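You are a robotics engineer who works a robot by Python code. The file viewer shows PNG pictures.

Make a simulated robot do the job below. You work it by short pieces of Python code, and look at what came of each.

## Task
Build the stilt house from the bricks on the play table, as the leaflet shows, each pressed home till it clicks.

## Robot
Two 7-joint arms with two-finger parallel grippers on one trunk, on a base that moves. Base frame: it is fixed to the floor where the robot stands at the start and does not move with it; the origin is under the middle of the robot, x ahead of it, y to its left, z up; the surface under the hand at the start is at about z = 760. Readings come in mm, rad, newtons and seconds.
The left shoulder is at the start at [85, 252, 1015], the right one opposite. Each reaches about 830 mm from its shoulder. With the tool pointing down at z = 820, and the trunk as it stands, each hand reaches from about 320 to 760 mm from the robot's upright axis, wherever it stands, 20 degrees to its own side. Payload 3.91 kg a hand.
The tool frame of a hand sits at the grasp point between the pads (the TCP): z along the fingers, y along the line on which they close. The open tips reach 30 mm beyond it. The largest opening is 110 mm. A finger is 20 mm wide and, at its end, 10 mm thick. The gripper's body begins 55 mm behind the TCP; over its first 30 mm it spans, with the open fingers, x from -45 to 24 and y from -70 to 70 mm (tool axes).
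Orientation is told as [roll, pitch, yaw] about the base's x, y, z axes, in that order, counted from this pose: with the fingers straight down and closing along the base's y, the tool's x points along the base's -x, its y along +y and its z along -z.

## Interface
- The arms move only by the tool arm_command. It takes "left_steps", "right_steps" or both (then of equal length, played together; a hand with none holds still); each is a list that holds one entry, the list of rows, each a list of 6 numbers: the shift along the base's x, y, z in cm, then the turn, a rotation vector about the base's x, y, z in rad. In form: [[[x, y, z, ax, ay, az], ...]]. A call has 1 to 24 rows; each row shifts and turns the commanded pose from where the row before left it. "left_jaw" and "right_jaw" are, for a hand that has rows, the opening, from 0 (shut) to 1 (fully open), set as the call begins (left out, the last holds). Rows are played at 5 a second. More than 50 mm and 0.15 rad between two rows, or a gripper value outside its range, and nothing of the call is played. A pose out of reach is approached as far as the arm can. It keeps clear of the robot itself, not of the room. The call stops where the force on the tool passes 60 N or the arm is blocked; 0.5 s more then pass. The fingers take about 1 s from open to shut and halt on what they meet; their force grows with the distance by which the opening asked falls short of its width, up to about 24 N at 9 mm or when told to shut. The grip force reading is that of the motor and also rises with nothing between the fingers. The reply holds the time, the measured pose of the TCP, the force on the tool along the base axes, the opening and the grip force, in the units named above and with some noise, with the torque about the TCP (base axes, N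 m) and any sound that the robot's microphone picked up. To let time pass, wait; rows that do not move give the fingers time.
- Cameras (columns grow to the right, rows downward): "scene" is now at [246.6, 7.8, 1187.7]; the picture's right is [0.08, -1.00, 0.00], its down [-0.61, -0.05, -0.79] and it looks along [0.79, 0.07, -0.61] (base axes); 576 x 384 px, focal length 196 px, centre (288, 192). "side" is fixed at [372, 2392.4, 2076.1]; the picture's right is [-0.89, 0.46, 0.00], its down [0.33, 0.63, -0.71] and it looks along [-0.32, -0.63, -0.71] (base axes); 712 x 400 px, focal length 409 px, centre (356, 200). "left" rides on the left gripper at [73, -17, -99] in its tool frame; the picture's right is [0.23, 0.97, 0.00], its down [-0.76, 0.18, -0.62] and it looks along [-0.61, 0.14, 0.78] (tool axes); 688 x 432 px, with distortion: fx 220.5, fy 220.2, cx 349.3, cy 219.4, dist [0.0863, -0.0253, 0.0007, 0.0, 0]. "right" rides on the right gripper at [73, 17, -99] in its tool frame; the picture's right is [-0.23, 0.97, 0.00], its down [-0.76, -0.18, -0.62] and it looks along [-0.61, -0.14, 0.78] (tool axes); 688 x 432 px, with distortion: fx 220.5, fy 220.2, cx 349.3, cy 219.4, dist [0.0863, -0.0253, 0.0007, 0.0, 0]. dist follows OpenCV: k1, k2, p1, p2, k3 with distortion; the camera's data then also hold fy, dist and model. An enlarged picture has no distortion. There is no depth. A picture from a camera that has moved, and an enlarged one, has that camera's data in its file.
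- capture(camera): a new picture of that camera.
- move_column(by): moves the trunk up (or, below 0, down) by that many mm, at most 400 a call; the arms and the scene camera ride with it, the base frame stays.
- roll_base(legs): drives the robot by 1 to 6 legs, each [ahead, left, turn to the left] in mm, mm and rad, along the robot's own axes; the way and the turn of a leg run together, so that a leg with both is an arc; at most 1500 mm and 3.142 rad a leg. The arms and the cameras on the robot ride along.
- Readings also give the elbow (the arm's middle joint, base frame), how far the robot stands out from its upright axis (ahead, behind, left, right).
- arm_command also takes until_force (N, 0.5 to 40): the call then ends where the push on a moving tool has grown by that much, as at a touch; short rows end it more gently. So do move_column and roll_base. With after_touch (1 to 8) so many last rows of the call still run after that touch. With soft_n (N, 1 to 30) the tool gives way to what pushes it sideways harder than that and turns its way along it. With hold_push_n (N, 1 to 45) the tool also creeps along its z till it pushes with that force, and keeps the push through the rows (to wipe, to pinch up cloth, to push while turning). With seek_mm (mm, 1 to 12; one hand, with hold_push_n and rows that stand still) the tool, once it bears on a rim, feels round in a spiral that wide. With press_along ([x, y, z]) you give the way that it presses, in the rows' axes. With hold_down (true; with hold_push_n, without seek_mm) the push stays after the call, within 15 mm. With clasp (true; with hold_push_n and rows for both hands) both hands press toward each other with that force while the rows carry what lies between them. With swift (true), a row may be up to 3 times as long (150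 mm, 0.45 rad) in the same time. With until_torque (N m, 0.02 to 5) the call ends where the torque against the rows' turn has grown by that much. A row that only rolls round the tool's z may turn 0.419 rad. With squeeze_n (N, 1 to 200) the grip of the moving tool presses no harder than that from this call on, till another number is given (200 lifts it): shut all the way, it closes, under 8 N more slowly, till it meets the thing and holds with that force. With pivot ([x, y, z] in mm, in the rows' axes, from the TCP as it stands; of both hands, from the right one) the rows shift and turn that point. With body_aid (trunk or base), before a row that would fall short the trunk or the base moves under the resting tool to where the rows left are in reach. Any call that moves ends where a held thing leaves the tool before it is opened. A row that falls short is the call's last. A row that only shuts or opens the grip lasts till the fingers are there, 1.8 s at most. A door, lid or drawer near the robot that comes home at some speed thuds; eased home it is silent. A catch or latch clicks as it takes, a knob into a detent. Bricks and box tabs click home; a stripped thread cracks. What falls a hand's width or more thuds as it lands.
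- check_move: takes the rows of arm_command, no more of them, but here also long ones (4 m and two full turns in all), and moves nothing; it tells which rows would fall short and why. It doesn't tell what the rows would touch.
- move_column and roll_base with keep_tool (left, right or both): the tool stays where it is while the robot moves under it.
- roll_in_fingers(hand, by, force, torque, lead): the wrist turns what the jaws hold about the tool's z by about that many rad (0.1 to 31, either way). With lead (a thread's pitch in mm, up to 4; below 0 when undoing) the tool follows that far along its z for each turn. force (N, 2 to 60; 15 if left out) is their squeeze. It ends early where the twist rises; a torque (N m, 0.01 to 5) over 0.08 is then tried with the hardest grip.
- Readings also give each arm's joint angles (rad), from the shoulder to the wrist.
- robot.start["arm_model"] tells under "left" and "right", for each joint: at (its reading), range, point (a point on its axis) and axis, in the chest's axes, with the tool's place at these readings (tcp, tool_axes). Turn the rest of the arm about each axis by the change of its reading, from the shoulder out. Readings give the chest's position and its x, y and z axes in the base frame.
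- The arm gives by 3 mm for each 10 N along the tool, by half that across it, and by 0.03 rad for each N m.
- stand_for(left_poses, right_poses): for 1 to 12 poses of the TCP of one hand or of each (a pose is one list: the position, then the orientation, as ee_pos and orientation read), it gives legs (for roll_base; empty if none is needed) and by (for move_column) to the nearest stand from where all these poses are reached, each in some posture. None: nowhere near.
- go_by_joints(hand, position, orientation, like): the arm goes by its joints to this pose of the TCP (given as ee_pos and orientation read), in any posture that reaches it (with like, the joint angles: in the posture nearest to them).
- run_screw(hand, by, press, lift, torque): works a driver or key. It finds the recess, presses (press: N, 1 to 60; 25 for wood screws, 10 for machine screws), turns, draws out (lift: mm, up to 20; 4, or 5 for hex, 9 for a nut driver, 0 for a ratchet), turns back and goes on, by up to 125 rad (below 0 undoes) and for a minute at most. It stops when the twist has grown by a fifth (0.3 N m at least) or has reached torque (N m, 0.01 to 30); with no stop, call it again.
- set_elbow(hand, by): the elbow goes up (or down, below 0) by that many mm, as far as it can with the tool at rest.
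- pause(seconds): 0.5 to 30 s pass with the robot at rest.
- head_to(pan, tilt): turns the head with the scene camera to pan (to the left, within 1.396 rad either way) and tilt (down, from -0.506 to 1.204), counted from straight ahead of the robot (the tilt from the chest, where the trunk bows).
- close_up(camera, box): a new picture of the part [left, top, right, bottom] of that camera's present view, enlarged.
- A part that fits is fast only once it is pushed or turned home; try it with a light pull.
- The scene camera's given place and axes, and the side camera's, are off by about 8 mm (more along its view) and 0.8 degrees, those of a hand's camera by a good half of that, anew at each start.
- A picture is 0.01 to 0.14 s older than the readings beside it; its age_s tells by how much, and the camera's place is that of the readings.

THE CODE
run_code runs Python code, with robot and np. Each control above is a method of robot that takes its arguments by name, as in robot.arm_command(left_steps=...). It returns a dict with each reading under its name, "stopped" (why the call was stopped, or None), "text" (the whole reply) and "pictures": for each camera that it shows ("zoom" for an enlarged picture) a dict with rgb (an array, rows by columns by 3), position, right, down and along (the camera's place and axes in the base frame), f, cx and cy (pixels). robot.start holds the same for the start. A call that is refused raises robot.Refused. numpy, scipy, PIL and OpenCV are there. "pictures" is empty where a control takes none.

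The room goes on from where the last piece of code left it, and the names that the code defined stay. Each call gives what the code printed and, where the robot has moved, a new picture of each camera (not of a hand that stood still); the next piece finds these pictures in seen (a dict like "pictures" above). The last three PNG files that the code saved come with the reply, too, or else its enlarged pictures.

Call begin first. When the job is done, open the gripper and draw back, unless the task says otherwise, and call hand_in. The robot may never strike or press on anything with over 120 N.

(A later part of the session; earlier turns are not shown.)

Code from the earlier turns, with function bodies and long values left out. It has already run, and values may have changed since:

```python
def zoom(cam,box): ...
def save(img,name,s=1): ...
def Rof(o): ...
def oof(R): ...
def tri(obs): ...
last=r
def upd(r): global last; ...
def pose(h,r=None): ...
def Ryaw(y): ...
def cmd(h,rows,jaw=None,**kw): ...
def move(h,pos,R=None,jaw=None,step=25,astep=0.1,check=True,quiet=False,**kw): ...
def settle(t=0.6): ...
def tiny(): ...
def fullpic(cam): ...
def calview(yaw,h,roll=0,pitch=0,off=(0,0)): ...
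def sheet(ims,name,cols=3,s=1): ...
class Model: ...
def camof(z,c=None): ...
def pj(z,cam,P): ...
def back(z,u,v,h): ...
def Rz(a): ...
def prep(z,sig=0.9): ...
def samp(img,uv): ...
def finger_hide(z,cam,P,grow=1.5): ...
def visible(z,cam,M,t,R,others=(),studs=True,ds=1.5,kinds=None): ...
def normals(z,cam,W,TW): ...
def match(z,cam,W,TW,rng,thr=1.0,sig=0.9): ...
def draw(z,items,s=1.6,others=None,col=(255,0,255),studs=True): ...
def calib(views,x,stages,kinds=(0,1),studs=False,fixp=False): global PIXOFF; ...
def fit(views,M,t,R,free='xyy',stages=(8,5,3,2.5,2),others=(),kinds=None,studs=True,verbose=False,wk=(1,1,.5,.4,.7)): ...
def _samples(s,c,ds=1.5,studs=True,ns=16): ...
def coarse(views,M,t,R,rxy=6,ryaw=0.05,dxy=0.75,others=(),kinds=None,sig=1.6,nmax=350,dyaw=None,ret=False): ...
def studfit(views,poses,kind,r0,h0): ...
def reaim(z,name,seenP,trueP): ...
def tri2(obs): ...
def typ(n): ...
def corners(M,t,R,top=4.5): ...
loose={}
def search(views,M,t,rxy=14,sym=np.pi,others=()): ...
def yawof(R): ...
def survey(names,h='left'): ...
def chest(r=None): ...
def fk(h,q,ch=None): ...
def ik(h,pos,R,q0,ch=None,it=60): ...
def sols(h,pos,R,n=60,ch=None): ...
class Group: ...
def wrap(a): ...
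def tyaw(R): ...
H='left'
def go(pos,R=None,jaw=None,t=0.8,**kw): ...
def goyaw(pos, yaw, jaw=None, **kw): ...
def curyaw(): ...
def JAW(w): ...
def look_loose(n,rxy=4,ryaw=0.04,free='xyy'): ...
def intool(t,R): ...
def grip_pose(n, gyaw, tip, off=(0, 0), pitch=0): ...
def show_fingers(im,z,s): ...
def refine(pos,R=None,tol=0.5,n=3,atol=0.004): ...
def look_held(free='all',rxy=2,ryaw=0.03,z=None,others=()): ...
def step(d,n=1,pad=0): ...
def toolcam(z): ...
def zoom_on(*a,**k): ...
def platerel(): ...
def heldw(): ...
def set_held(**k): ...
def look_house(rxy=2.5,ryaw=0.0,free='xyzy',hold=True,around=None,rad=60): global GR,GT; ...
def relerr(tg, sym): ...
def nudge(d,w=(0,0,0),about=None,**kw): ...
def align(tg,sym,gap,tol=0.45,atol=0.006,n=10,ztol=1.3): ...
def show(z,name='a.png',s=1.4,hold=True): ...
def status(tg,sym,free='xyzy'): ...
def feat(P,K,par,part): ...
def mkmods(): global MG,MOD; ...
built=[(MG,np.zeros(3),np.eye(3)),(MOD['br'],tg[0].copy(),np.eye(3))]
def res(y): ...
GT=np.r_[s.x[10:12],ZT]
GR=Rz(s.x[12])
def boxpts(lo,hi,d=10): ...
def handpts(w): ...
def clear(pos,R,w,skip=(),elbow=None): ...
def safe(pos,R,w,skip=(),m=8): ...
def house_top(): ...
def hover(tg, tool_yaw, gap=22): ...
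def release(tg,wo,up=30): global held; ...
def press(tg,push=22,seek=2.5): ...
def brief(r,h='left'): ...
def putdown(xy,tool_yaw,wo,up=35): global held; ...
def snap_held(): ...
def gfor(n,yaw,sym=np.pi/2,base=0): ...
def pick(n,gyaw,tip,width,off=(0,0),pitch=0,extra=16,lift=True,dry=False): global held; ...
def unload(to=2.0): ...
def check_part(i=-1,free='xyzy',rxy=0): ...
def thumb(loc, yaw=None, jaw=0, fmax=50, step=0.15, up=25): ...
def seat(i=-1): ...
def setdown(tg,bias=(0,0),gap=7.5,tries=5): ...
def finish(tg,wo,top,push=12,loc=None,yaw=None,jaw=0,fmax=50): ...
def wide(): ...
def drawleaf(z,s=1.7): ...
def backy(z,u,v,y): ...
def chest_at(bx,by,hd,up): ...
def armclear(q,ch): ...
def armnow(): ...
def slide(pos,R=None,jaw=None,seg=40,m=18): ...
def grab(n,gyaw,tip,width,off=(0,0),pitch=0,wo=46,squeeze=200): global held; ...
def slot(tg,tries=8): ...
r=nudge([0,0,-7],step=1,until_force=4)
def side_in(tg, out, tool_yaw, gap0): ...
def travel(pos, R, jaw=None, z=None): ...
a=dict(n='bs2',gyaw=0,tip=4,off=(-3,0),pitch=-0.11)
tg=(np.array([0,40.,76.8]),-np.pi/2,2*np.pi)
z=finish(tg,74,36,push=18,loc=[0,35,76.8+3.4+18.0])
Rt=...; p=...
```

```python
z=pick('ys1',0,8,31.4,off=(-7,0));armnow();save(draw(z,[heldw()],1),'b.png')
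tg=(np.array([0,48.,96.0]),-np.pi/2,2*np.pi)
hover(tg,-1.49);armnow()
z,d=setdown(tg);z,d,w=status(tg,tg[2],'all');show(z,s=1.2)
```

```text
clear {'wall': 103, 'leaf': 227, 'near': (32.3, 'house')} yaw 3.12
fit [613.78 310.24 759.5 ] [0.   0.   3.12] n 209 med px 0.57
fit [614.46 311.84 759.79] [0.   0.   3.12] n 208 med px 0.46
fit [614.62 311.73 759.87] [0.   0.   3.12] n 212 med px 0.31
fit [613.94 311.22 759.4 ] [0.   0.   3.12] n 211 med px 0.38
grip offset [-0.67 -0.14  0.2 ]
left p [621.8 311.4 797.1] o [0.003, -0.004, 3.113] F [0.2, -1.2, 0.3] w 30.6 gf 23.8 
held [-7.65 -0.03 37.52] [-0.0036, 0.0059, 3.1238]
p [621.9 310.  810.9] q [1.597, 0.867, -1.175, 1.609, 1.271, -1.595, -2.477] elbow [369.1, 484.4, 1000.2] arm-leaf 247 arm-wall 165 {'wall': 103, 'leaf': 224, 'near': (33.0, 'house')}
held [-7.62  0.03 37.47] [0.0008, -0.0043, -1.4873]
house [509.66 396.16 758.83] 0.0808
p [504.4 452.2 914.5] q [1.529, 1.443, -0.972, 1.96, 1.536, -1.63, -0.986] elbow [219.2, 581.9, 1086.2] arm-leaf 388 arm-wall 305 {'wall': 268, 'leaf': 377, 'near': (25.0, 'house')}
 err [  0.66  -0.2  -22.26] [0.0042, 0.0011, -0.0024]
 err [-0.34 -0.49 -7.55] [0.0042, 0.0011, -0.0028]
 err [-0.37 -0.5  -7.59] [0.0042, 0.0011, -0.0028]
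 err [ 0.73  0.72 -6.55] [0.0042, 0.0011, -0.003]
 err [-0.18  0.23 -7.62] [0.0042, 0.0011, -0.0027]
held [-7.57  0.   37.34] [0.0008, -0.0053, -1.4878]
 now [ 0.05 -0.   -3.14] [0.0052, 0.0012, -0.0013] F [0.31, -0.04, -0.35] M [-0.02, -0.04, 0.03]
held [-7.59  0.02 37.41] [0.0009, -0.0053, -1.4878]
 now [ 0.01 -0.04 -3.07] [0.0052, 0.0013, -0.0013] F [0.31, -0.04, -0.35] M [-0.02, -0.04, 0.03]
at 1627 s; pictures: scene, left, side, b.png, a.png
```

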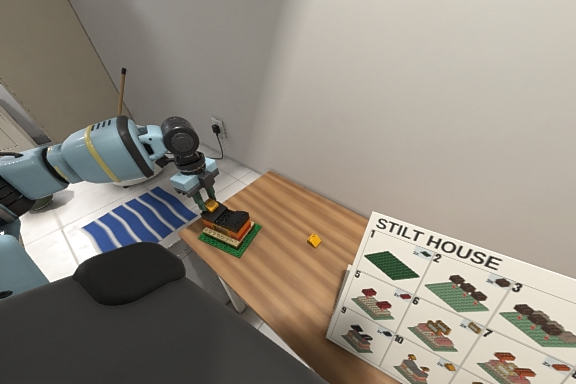

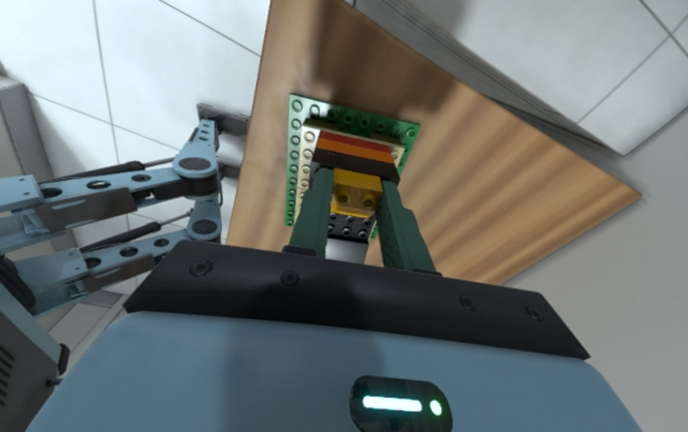

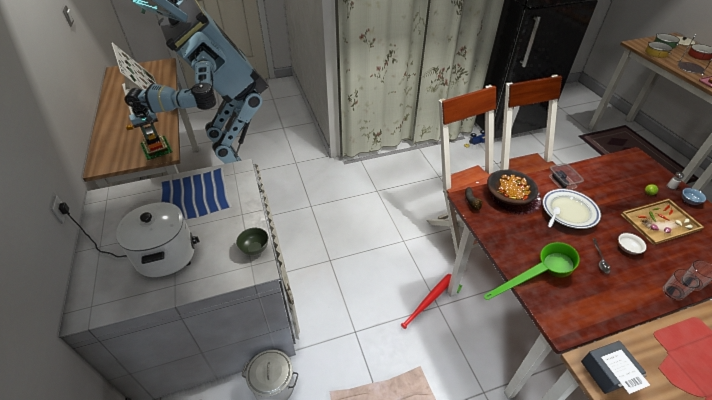

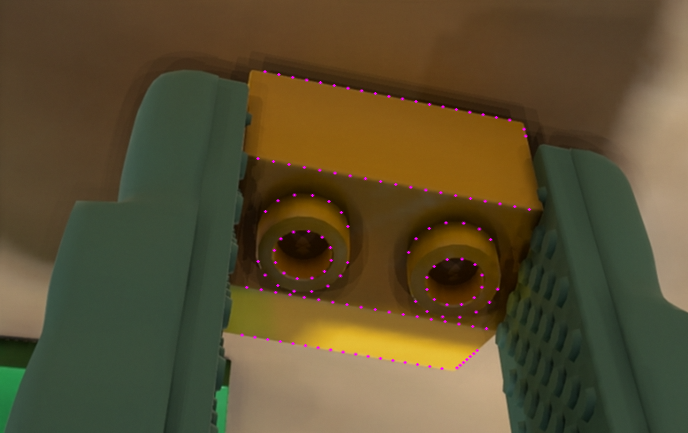

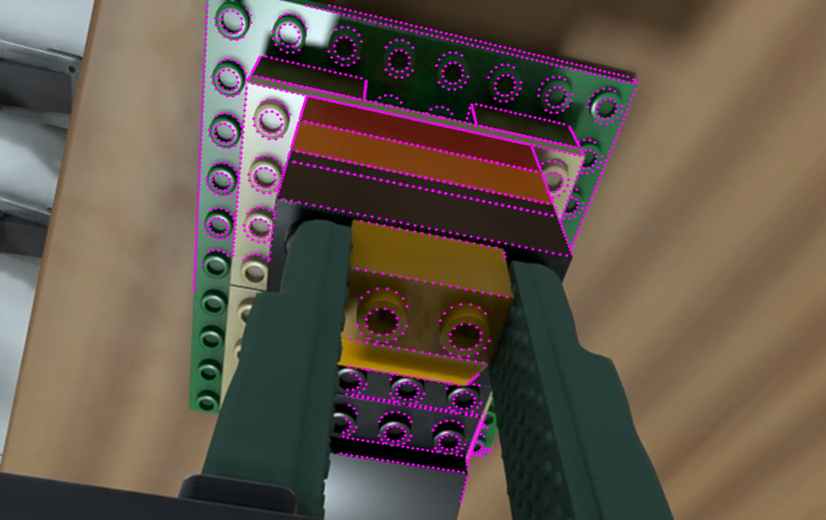

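```python
def ingrip(tg,wo,up):
    ok=False
    for f in (14,19,23):
        r=cmd(H,[[0]*6]*10,hold_push_n=f,press_along=[0,0,-1]);brief(r);ok='click' in r['text']
        if ok: break
    settle(0.5);z,d,w=status(tg,tg[2]);unload()
    assert ok,'no click'
    z=release(tg,wo,up=up);cmd(H,[[0]*6]*3,jaw=1);settle(0.8);z=look_house(rxy=4,ryaw=0.01);check_part(free='all');return z
z=ingrip(tg,42,30);show(z,s=1)
```

```text
left p [504.3 451.9 893. ] o [0.007, -0.011, -1.498] F [-0.9, 0.0, 14.2] w 30.6 gf 23.6 ['heard: click']
held [-7.65  0.04 37.5 ] [0.0029, -0.0033, -1.4874]
 now [-0.03  0.11 -0.16] [0.003, 0.0032, -0.0014] F [-1.17, 0.39, 14.13] M [0.0, 0.15, 0.0]
unloaded [0.66, -0.14, 2.27]
left p [504.5 453.6 892.2] o [0.004, -0.011, -1.499] F [-0.1, 0.1, -0.3] w 41.5 gf 0.0 
house [509.05 396.11 758.94] 0.0786
seat check [0.07 0.12 0.61] [-0.0068, 0.0027, 0.0021]
at 1637 s; pictures: scene, left, side, a.png
```

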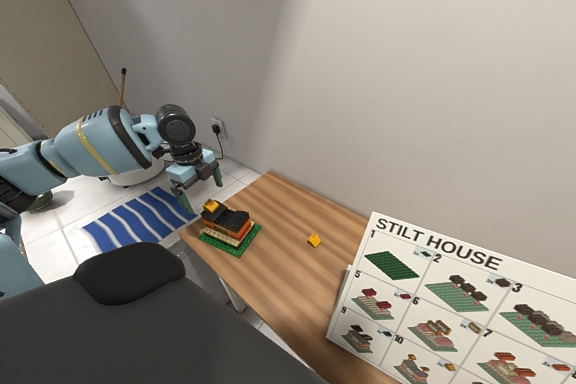

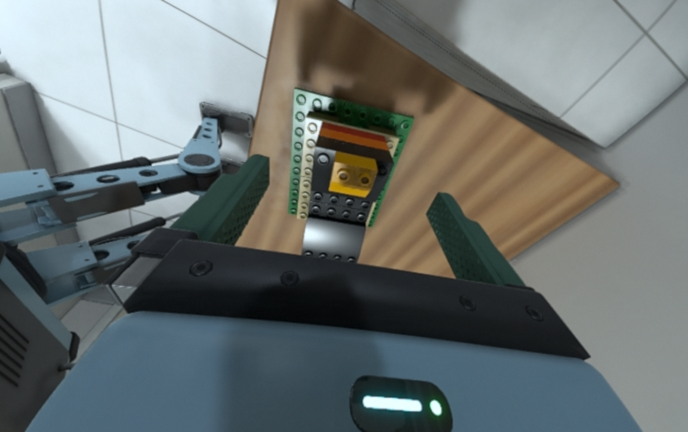

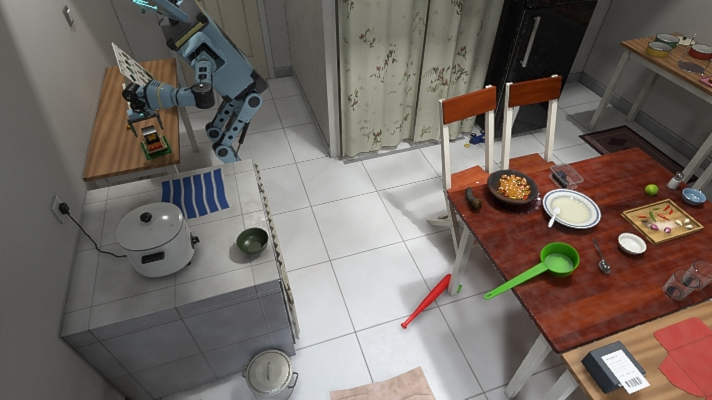

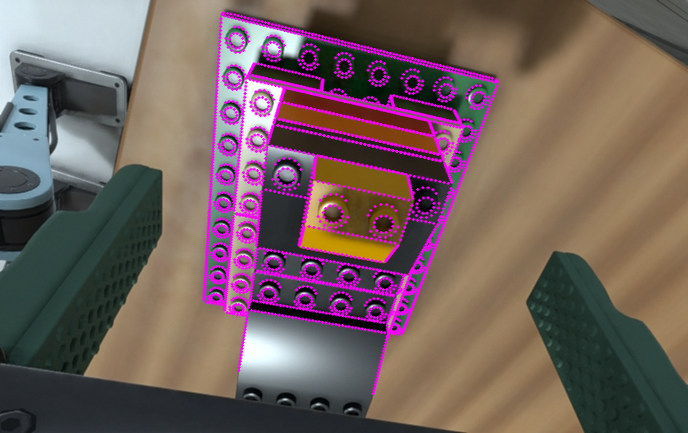

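```python
travel(np.array([605,200,930.]),Ryaw(-1.77),JAW(48));armnow()
p,Rt=grip_pose('ys2',0,8,(-7,0));slide(p+[0,0,45],Rt,seg=60)
z=pick('ys2',0,8,31.4,off=(-7,0));armnow()
go(pose(H)[0]+[0,20,60]);go([590,240,940])
tg=(np.array([0,-48.,96.0]),np.pi/2,2*np.pi)
hover(tg,1.65);armnow()
z,d=setdown(tg);z,d,w=status(tg,tg[2],'all')
z=ingrip(tg,42,30);show(z,s=1)
```

```text
p [603.9 198.9 929.8] q [1.887, 0.7, -1.26, 1.744, 1.449, -1.777, -0.75] elbow [422.6, 441.3, 1064.2] arm-leaf 157 arm-wall 164 {'wall': 137, 'leaf': 132, 'near': (119.6, 'ys2')}
p [607.5 150.4 843.9] q [1.766, 0.576, -1.351, 1.658, 1.316, -1.637, -0.714] elbow [434.4, 403.6, 1019.6] arm-leaf 92 arm-wall 151 {'wall': 125, 'leaf': 77, 'near': (31.2, 'ys2')}
clear {'wall': 123, 'leaf': 84, 'near': (81.1, 'house')} yaw -1.77
fit [608.68 145.61 759.5 ] [ 0.    0.   -1.77] n 211 med px 0.45
fit [608.4  146.16 759.03] [ 0.    0.   -1.77] n 208 med px 0.34
fit [608.44 145.39 760.8 ] [ 0.    0.   -1.77] n 212 med px 0.34
grip offset [0.14 0.44 0.6 ]
left p [609.7 151.8 798.1] o [0.003, 0.004, -1.766] F [0.7, -0.6, -0.3] w 30.6 gf 24.0 
held [-7.14 -0.09 38.09] [-0.0035, 0.003, -1.7681]
p [609.5 151.7 809.7] q [1.712, 0.571, -1.37, 1.634, 1.257, -1.585, -0.719] elbow [430.8, 403.7, 1004.1] arm-leaf 94 arm-wall 152 {'wall': 124, 'leaf': 80, 'near': (82.8, 'house')}
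held [-6.89 -0.18 37.43] [0.0052, -0.0072, 1.6589]
house [509.59 397.6  759.55] 0.0811
p [513.5 341.4 914.6] q [1.691, 1.208, -1.124, 2.08, 1.501, -1.71, 2.513] elbow [293.0, 553.3, 1063.6] arm-leaf 280 arm-wall 275 {'wall': 244, 'leaf': 207, 'near': (24.3, 'house')}
 err [  0.7    1.53 -21.53] [-0.0067, -0.0058, -0.0067]
 err [-0.65  1.05 -7.14] [-0.0038, 0.0075, 0.0025]
 err [ 0.1  -0.17 -7.16] [0.0009, -0.0012, 0.0021]
held [-6.82 -0.1  37.34] [0.0012, 0.0008, 1.6501]
 now [ 0.89 -0.55 -4.7 ] [0.0009, -0.0012, 0.001] F [-0.28, 0.22, 0.44] M [-0.01, -0.01, 0.03]
 err [ 0.12 -0.36 -7.27] [0.0009, -0.0012, 0.001]
held [-6.76 -0.15 37.19] [0.0002, 0.0028, 1.6504]
 now [-0.33  0.39 -3.55] [0.0028, -0.0, 0.0006] F [0.22, -0.12, 3.33] M [-0.02, 0.04, -0.02]
held [-6.76 -0.13 37.19] [0.0019, 0.0025, 1.6507]
 now [-0.3   0.36 -3.54] [0.0026, -0.0017, 0.0002] F [0.22, -0.12, 3.33] M [-0.02, 0.04, -0.02]
left p [514.  342.4 893.1] o [-0.001, 0.007, 1.647] F [-2.4, 1.2, 13.5] w 30.5 gf 23.8 ['heard: click']
held [-7.23  0.14 38.06] [-0.0051, -0.0015, 1.6491]
 now [0.11 0.07 0.28] [-0.0019, 0.0049, 0.0022] F [-1.9, 0.68, 12.99] M [0.08, -0.01, 0.0]
unloaded [1.1, -0.16, 2.48]
left p [514.6 341.7 892.5] o [0.01, 0.013, 1.646] F [-0.6, -0.7, 0.2] w 41.7 gf 0.1 
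house [510.03 398.1  759.6 ] 0.0795
seat check [ 0.01 -0.48  0.5 ] [-0.0072, 0.0021, -0.0002]
at 1690 s; pictures: scene, left, side, a.png
```

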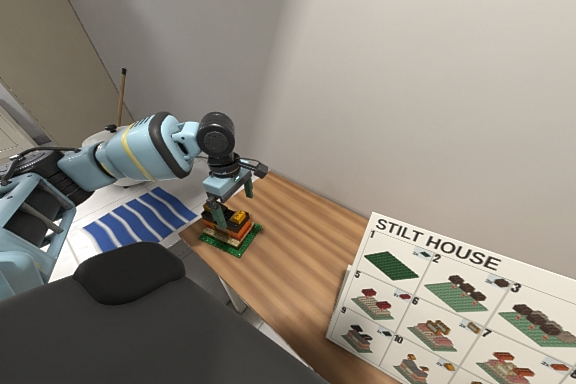

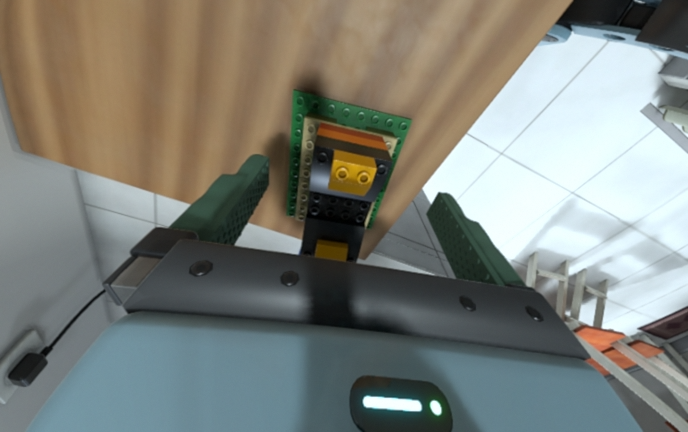

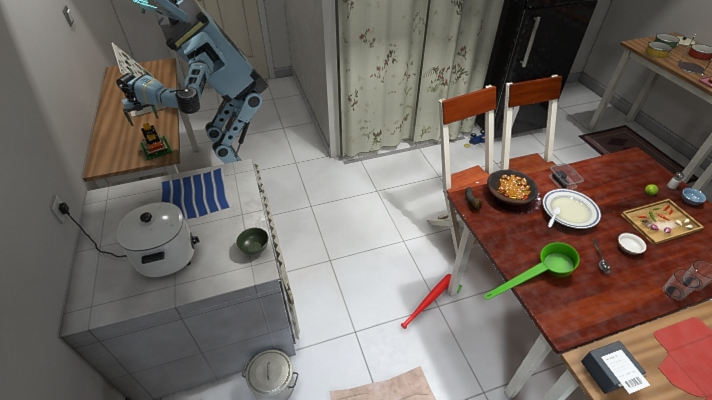

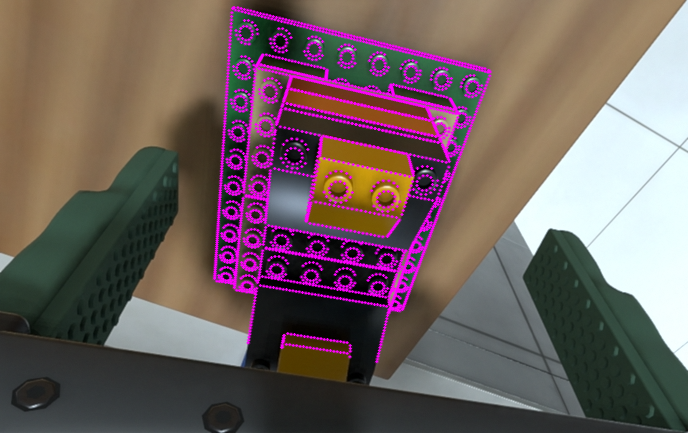

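```python
allP=lambda: np.vstack([corners(M,GT+GR@t,GR@R) for M,t,R in built])
go(pose(H)[0]+[0,0,25]);travel(np.array([600,270,945.]),Ryaw(1.6),1)
views=[]
slide(np.array([615,290,890.]),Rz(2.2)@Rof([0,-0.35,0]),seg=60);views.append(zoom_on(H,allP(),margin=6))
slide(np.array([600,270,945.]),Ryaw(1.2),seg=70);travel(np.array([500,390,950.]),Ryaw(0.08),1)
r=upd(robot.roll_base(legs=[[-130,0,0]],keep_tool='left'));settle();print(r['stopped'],r['robot x, y, heading'])
slide(np.array([400,385,940.]),Rz(0.08)@Rof([0,-0.3,0]),seg=60);slide(np.array([385,385,865.]),Rz(0.08)@Rof([0,-0.62,0]),seg=50)
z=look_house(rxy=4,ryaw=0.01);views.append(zoom_on(H,allP(),margin=6))
for i,b in enumerate(built[1:],1):
    M,t,R=b;oth=[(c[0],GT+GR@c[1],GR@c[2]) for c in built if c is not b]
    P,T,K=visible(views[1],camof(views[1]),M,GT+GR@t,GR@R,oth)
    if len(P)>40:
        t2,R2=fit([views[1]],M,GT+GR@t,GR@R,'xyz',stages=(5,3,2),others=oth);print(i,t,'off',(t2-GT)@GR-t)
save(views[0]['rgb'],'a.png',1.6);save(views[1]['rgb'],'b.png',1.6);save(draw(views[1],[(Group(built),GT,GR)],1.6,studs=False),'c.png')
```

```text
Traceback (most recent call last):
  File "code96", line 5, in <module>
    slide(np.array([615,290,890.]),Rz(2.2)@Rof([0,-0.35,0]),seg=60);views.append(zoom_on(H,allP(),margin=6))
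    ~~~~~^^^^^^^^^^^^^^^^^^^^^^^^^^^^^^^^^^^^^^^^^^^^^^^^^^^^^^^^^^
  File "code64", line 7, in slide
    q=ik(H,pk,Rk,last['left_joint angles']);c=armclear(q,chest())
                                              ~~~~~~~~^^^^^^^^^^^
  File "code61", line 18, in armclear
    p,R,pts,ax=fk('left',q,ch);el=pts[3];sh=pts[1];wr=p+R@[0,0,-190];s=np.linspace(0,1,20)[:,None]
               ~~^^^^^^^^^^^^^
  File "code23", line 11, in fk
    Ri=Rot.from_rotvec(a*(q[i]-m['at'][i])).as_matrix();t=t+R@(p-Ri@p);R=R@Ri
                          ~^^^
TypeError: 'NoneType' object is not subscriptable
at 1697 s; pictures: scene, left, side
```

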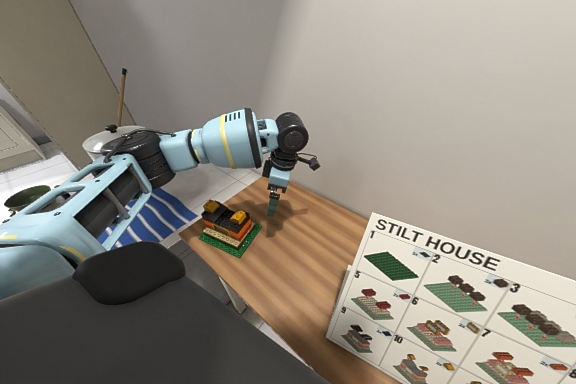

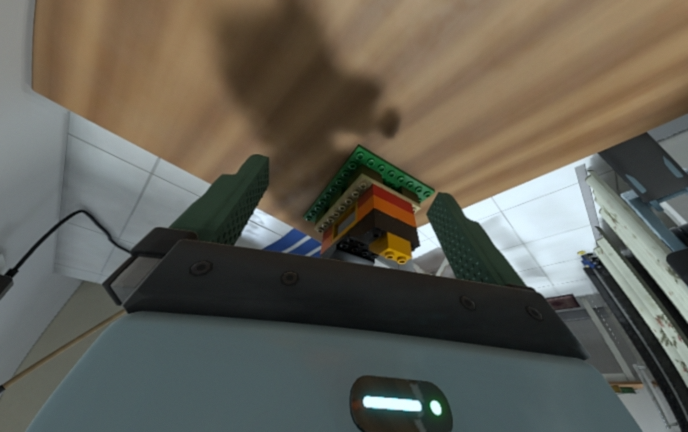

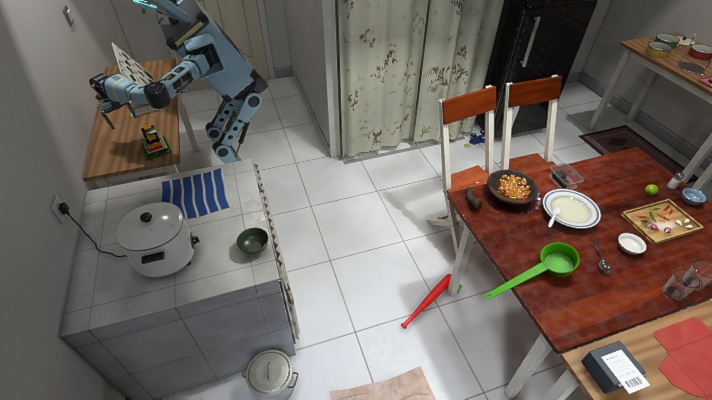

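```python
armnow();views=[zoom_on(H,allP(),margin=6)]
go([600,270,950],Ryaw(1.3));travel(np.array([500,390,955.]),Ryaw(0.08),1)
r=upd(robot.roll_base(legs=[[-130,0,0]],keep_tool='left'));settle();print(r['stopped'],r['robot x, y, heading'])
for pos,pt in (([400,385,945.],-0.3),([385,385,865.],-0.62)):
    Rv=Rz(0.08)@Rof([0,pt,0]);print(safe(np.array(pos),Rv,110));go(pos,Rv,until_force=8)
z=look_house(rxy=4,ryaw=0.01);views.append(zoom_on(H,allP(),margin=6))
for i,b in enumerate(built[1:],1):
    M,t,R=b;oth=[(c[0],GT+GR@c[1],GR@c[2]) for c in built if c is not b]
    P,T,K=visible(views[1],camof(views[1]),M,GT+GR@t,GR@R,oth)
    if len(P)>40:
        t2,R2=fit([views[1]],M,GT+GR@t,GR@R,'xyz',stages=(5,3,2),others=oth);print(i,t,'off',(t2-GT)@GR-t)
flip=lambda im: im[::-1,::-1]
save(flip(views[0]['rgb']),'a.png',1.6);save(flip(views[1]['rgb']),'b.png',1.6);save(flip(draw(views[1],[(Group(built),GT,GR)],1.6,studs=False)),'c.png')
```

```text
p [610.6 284.5 908.7] q [1.925, 0.77, -1.4, 1.628, 1.412, -1.871, 2.855] elbow [407.4, 458.2, 1071.5] arm-leaf 197 arm-wall 145 {'wall': 101, 'leaf': 167, 'near': (63.4, 'house')}
None [-52.1, 3.6, -0.021]
{'wall': 397, 'leaf': 292, 'near': (84.7, 'house')}
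{'wall': 415, 'leaf': 287, 'near': (68.4, 'house')}
4 [-32.   48.    6.4] off [-0.78 -0.26  0.38]
5 [-32.    0.    6.4] off [-3.96 -0.59  2.4 ]
6 [-32.  -48.    6.4] off [-2.76  0.67  1.52]
7 [ 0.  32.  25.6] off [ 0.27  0.29 -0.47]
8 [  0.  -32.   25.6] off [-0.39 -0.28  0.04]
9 [  0. -48.  32.] off [ 0.07  0.12 -0.34]
10 [ 0. 48. 32.] off [-2.5  -1.12  1.29]
12 [-24.   0.  32.] off [ 0.16 -0.03  0.22]
13 [  0.  -48.   51.2] off [-4.78  0.86  2.07]
14 [ 0.  48.  51.2] off [-2.55 -1.26  1.13]
15 [  0.  -32.   70.4] off [ 0.51 -0.03 -0.56]
16 [ 0.  32.  70.4] off [-2.02 -1.03  0.87]
17 [  0.  -40.   76.8] off [-1.05  0.15  0.03]
18 [ 0.  40.  76.8] off [ 0.22  0.07 -0.41]
19 [ 0. 48. 96.] off [ 2.24  0.69 -0.48]
20 [  0. -48.  96.] off [ 2.14 -0.2  -0.22]
at 1718 s; pictures: scene, right, left, side, a.png, b.png, c.png
```

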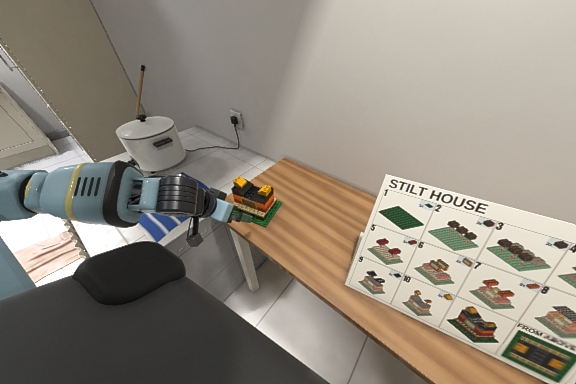

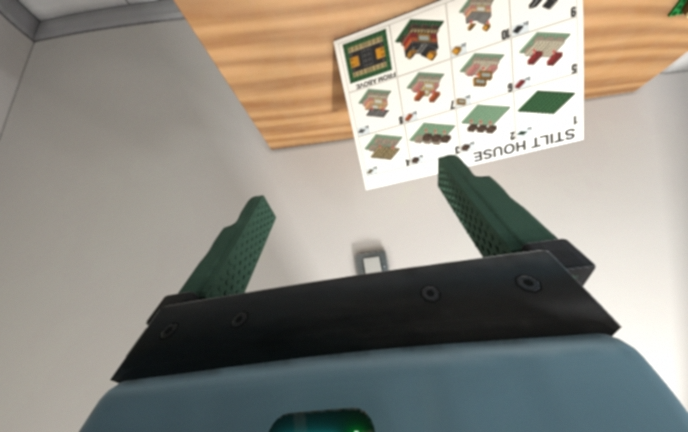

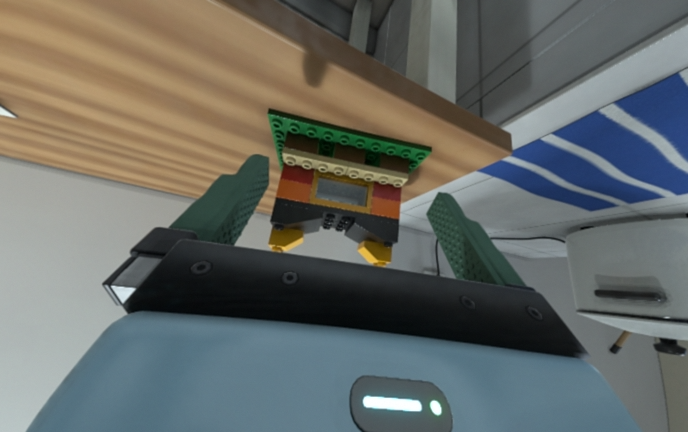

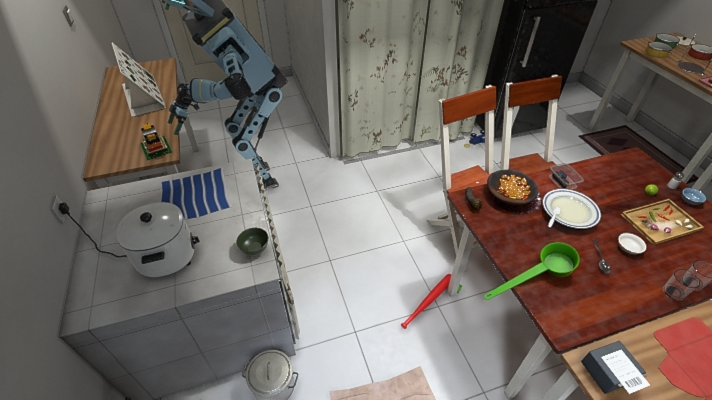

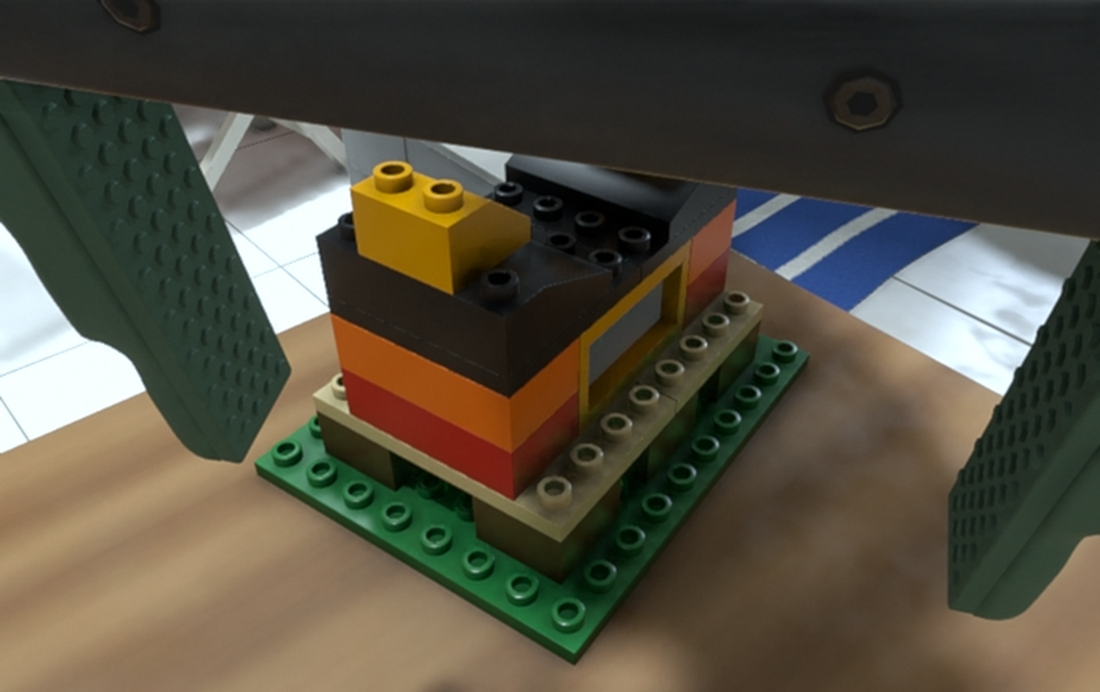

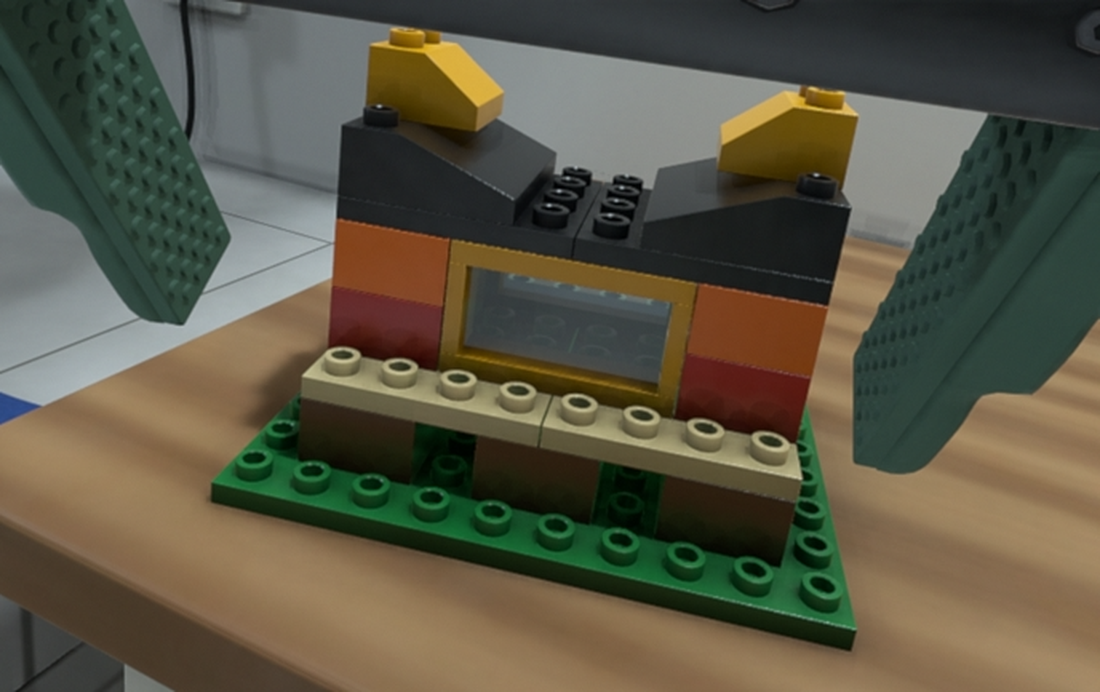

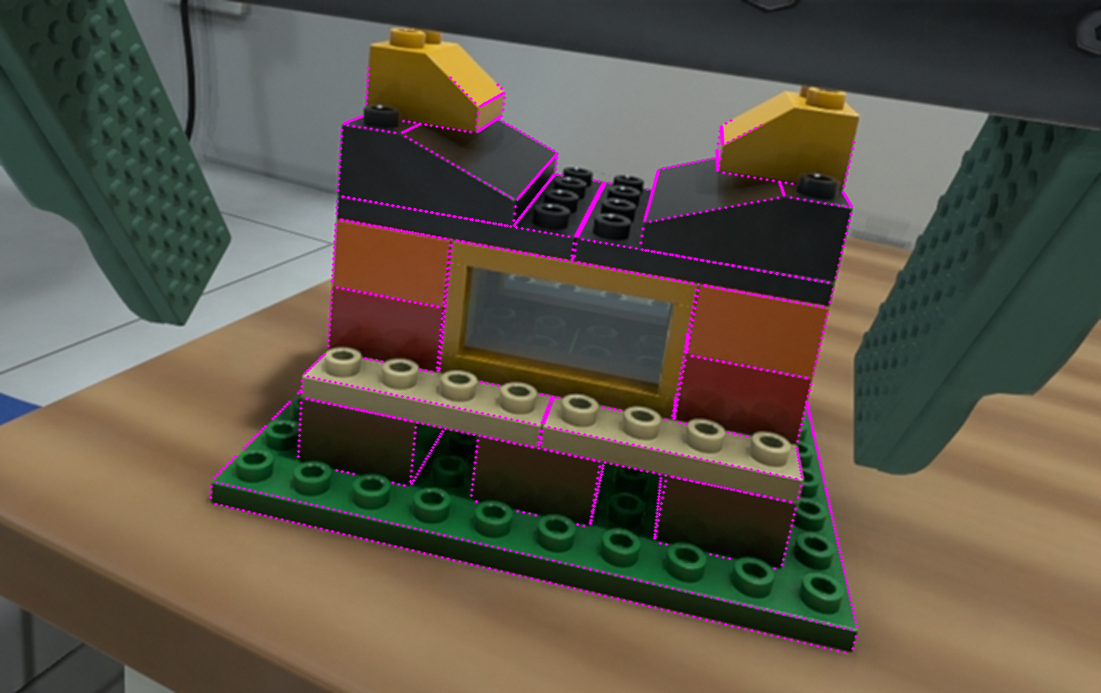

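```python
go([335,400,1000],Rz(0.05)@Rof([0,-0.3,0]),jaw=1);settle(2);brief(last);print(clear(*pose(H),110),last['right_gripper_width'],last['right_ee_pos'])
z=zoom('side',[70,30,200,175]);save(z['rgb'],'a.png',1.4)
```

```text
left p [ 335.5  400.8 1001. ] o [-0.004, -0.295, 0.048] F [0.0, 1.1, -0.4] w 110.1 gf 0.0 
{'wall': 465, 'leaf': 338, 'near': (167.4, 'house')} 109.9 [193.4, -380.4, 1200.9]
at 1722 s; pictures: scene, left, side, a.png
```

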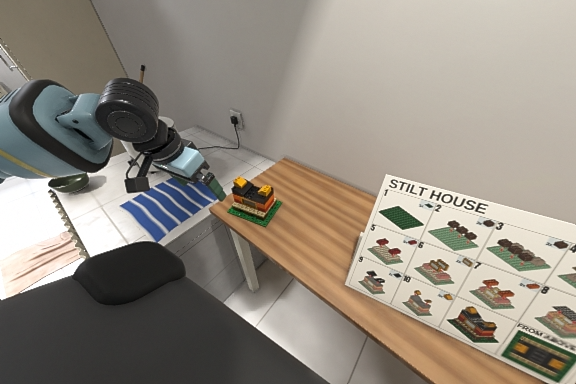

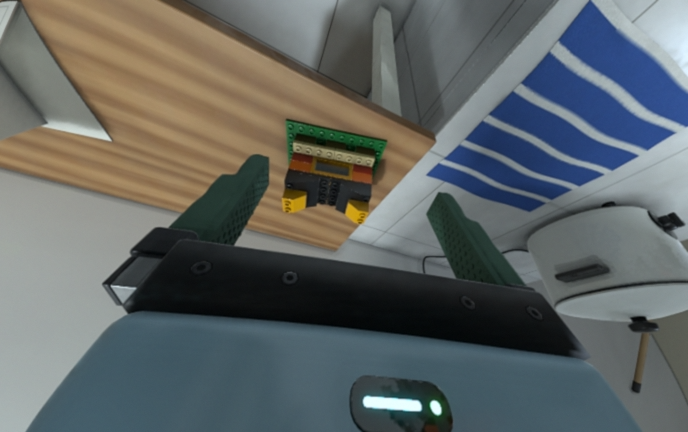

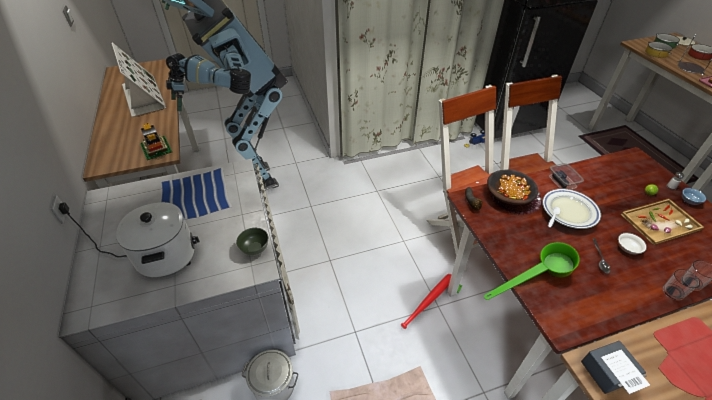

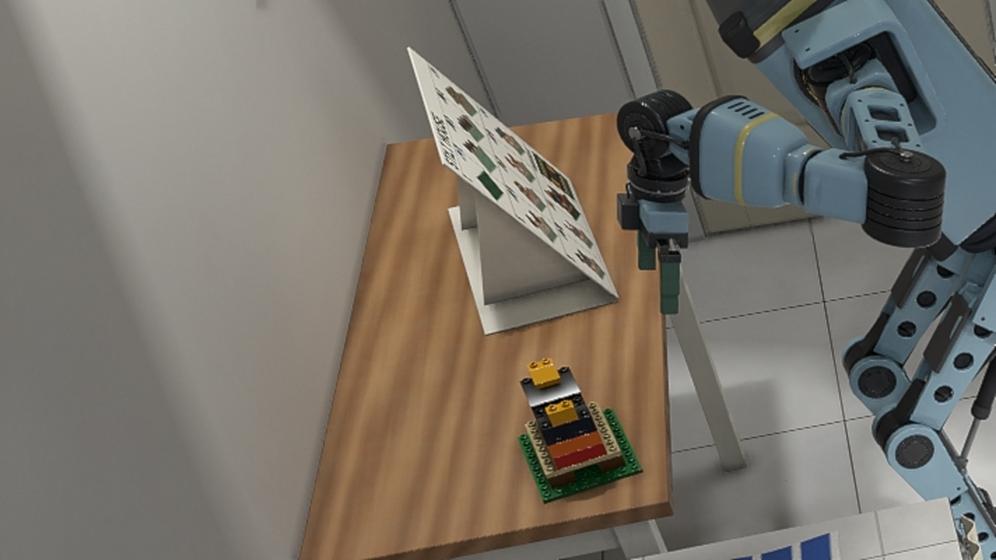

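Request:
hand_in()

```text
Handed in.
```

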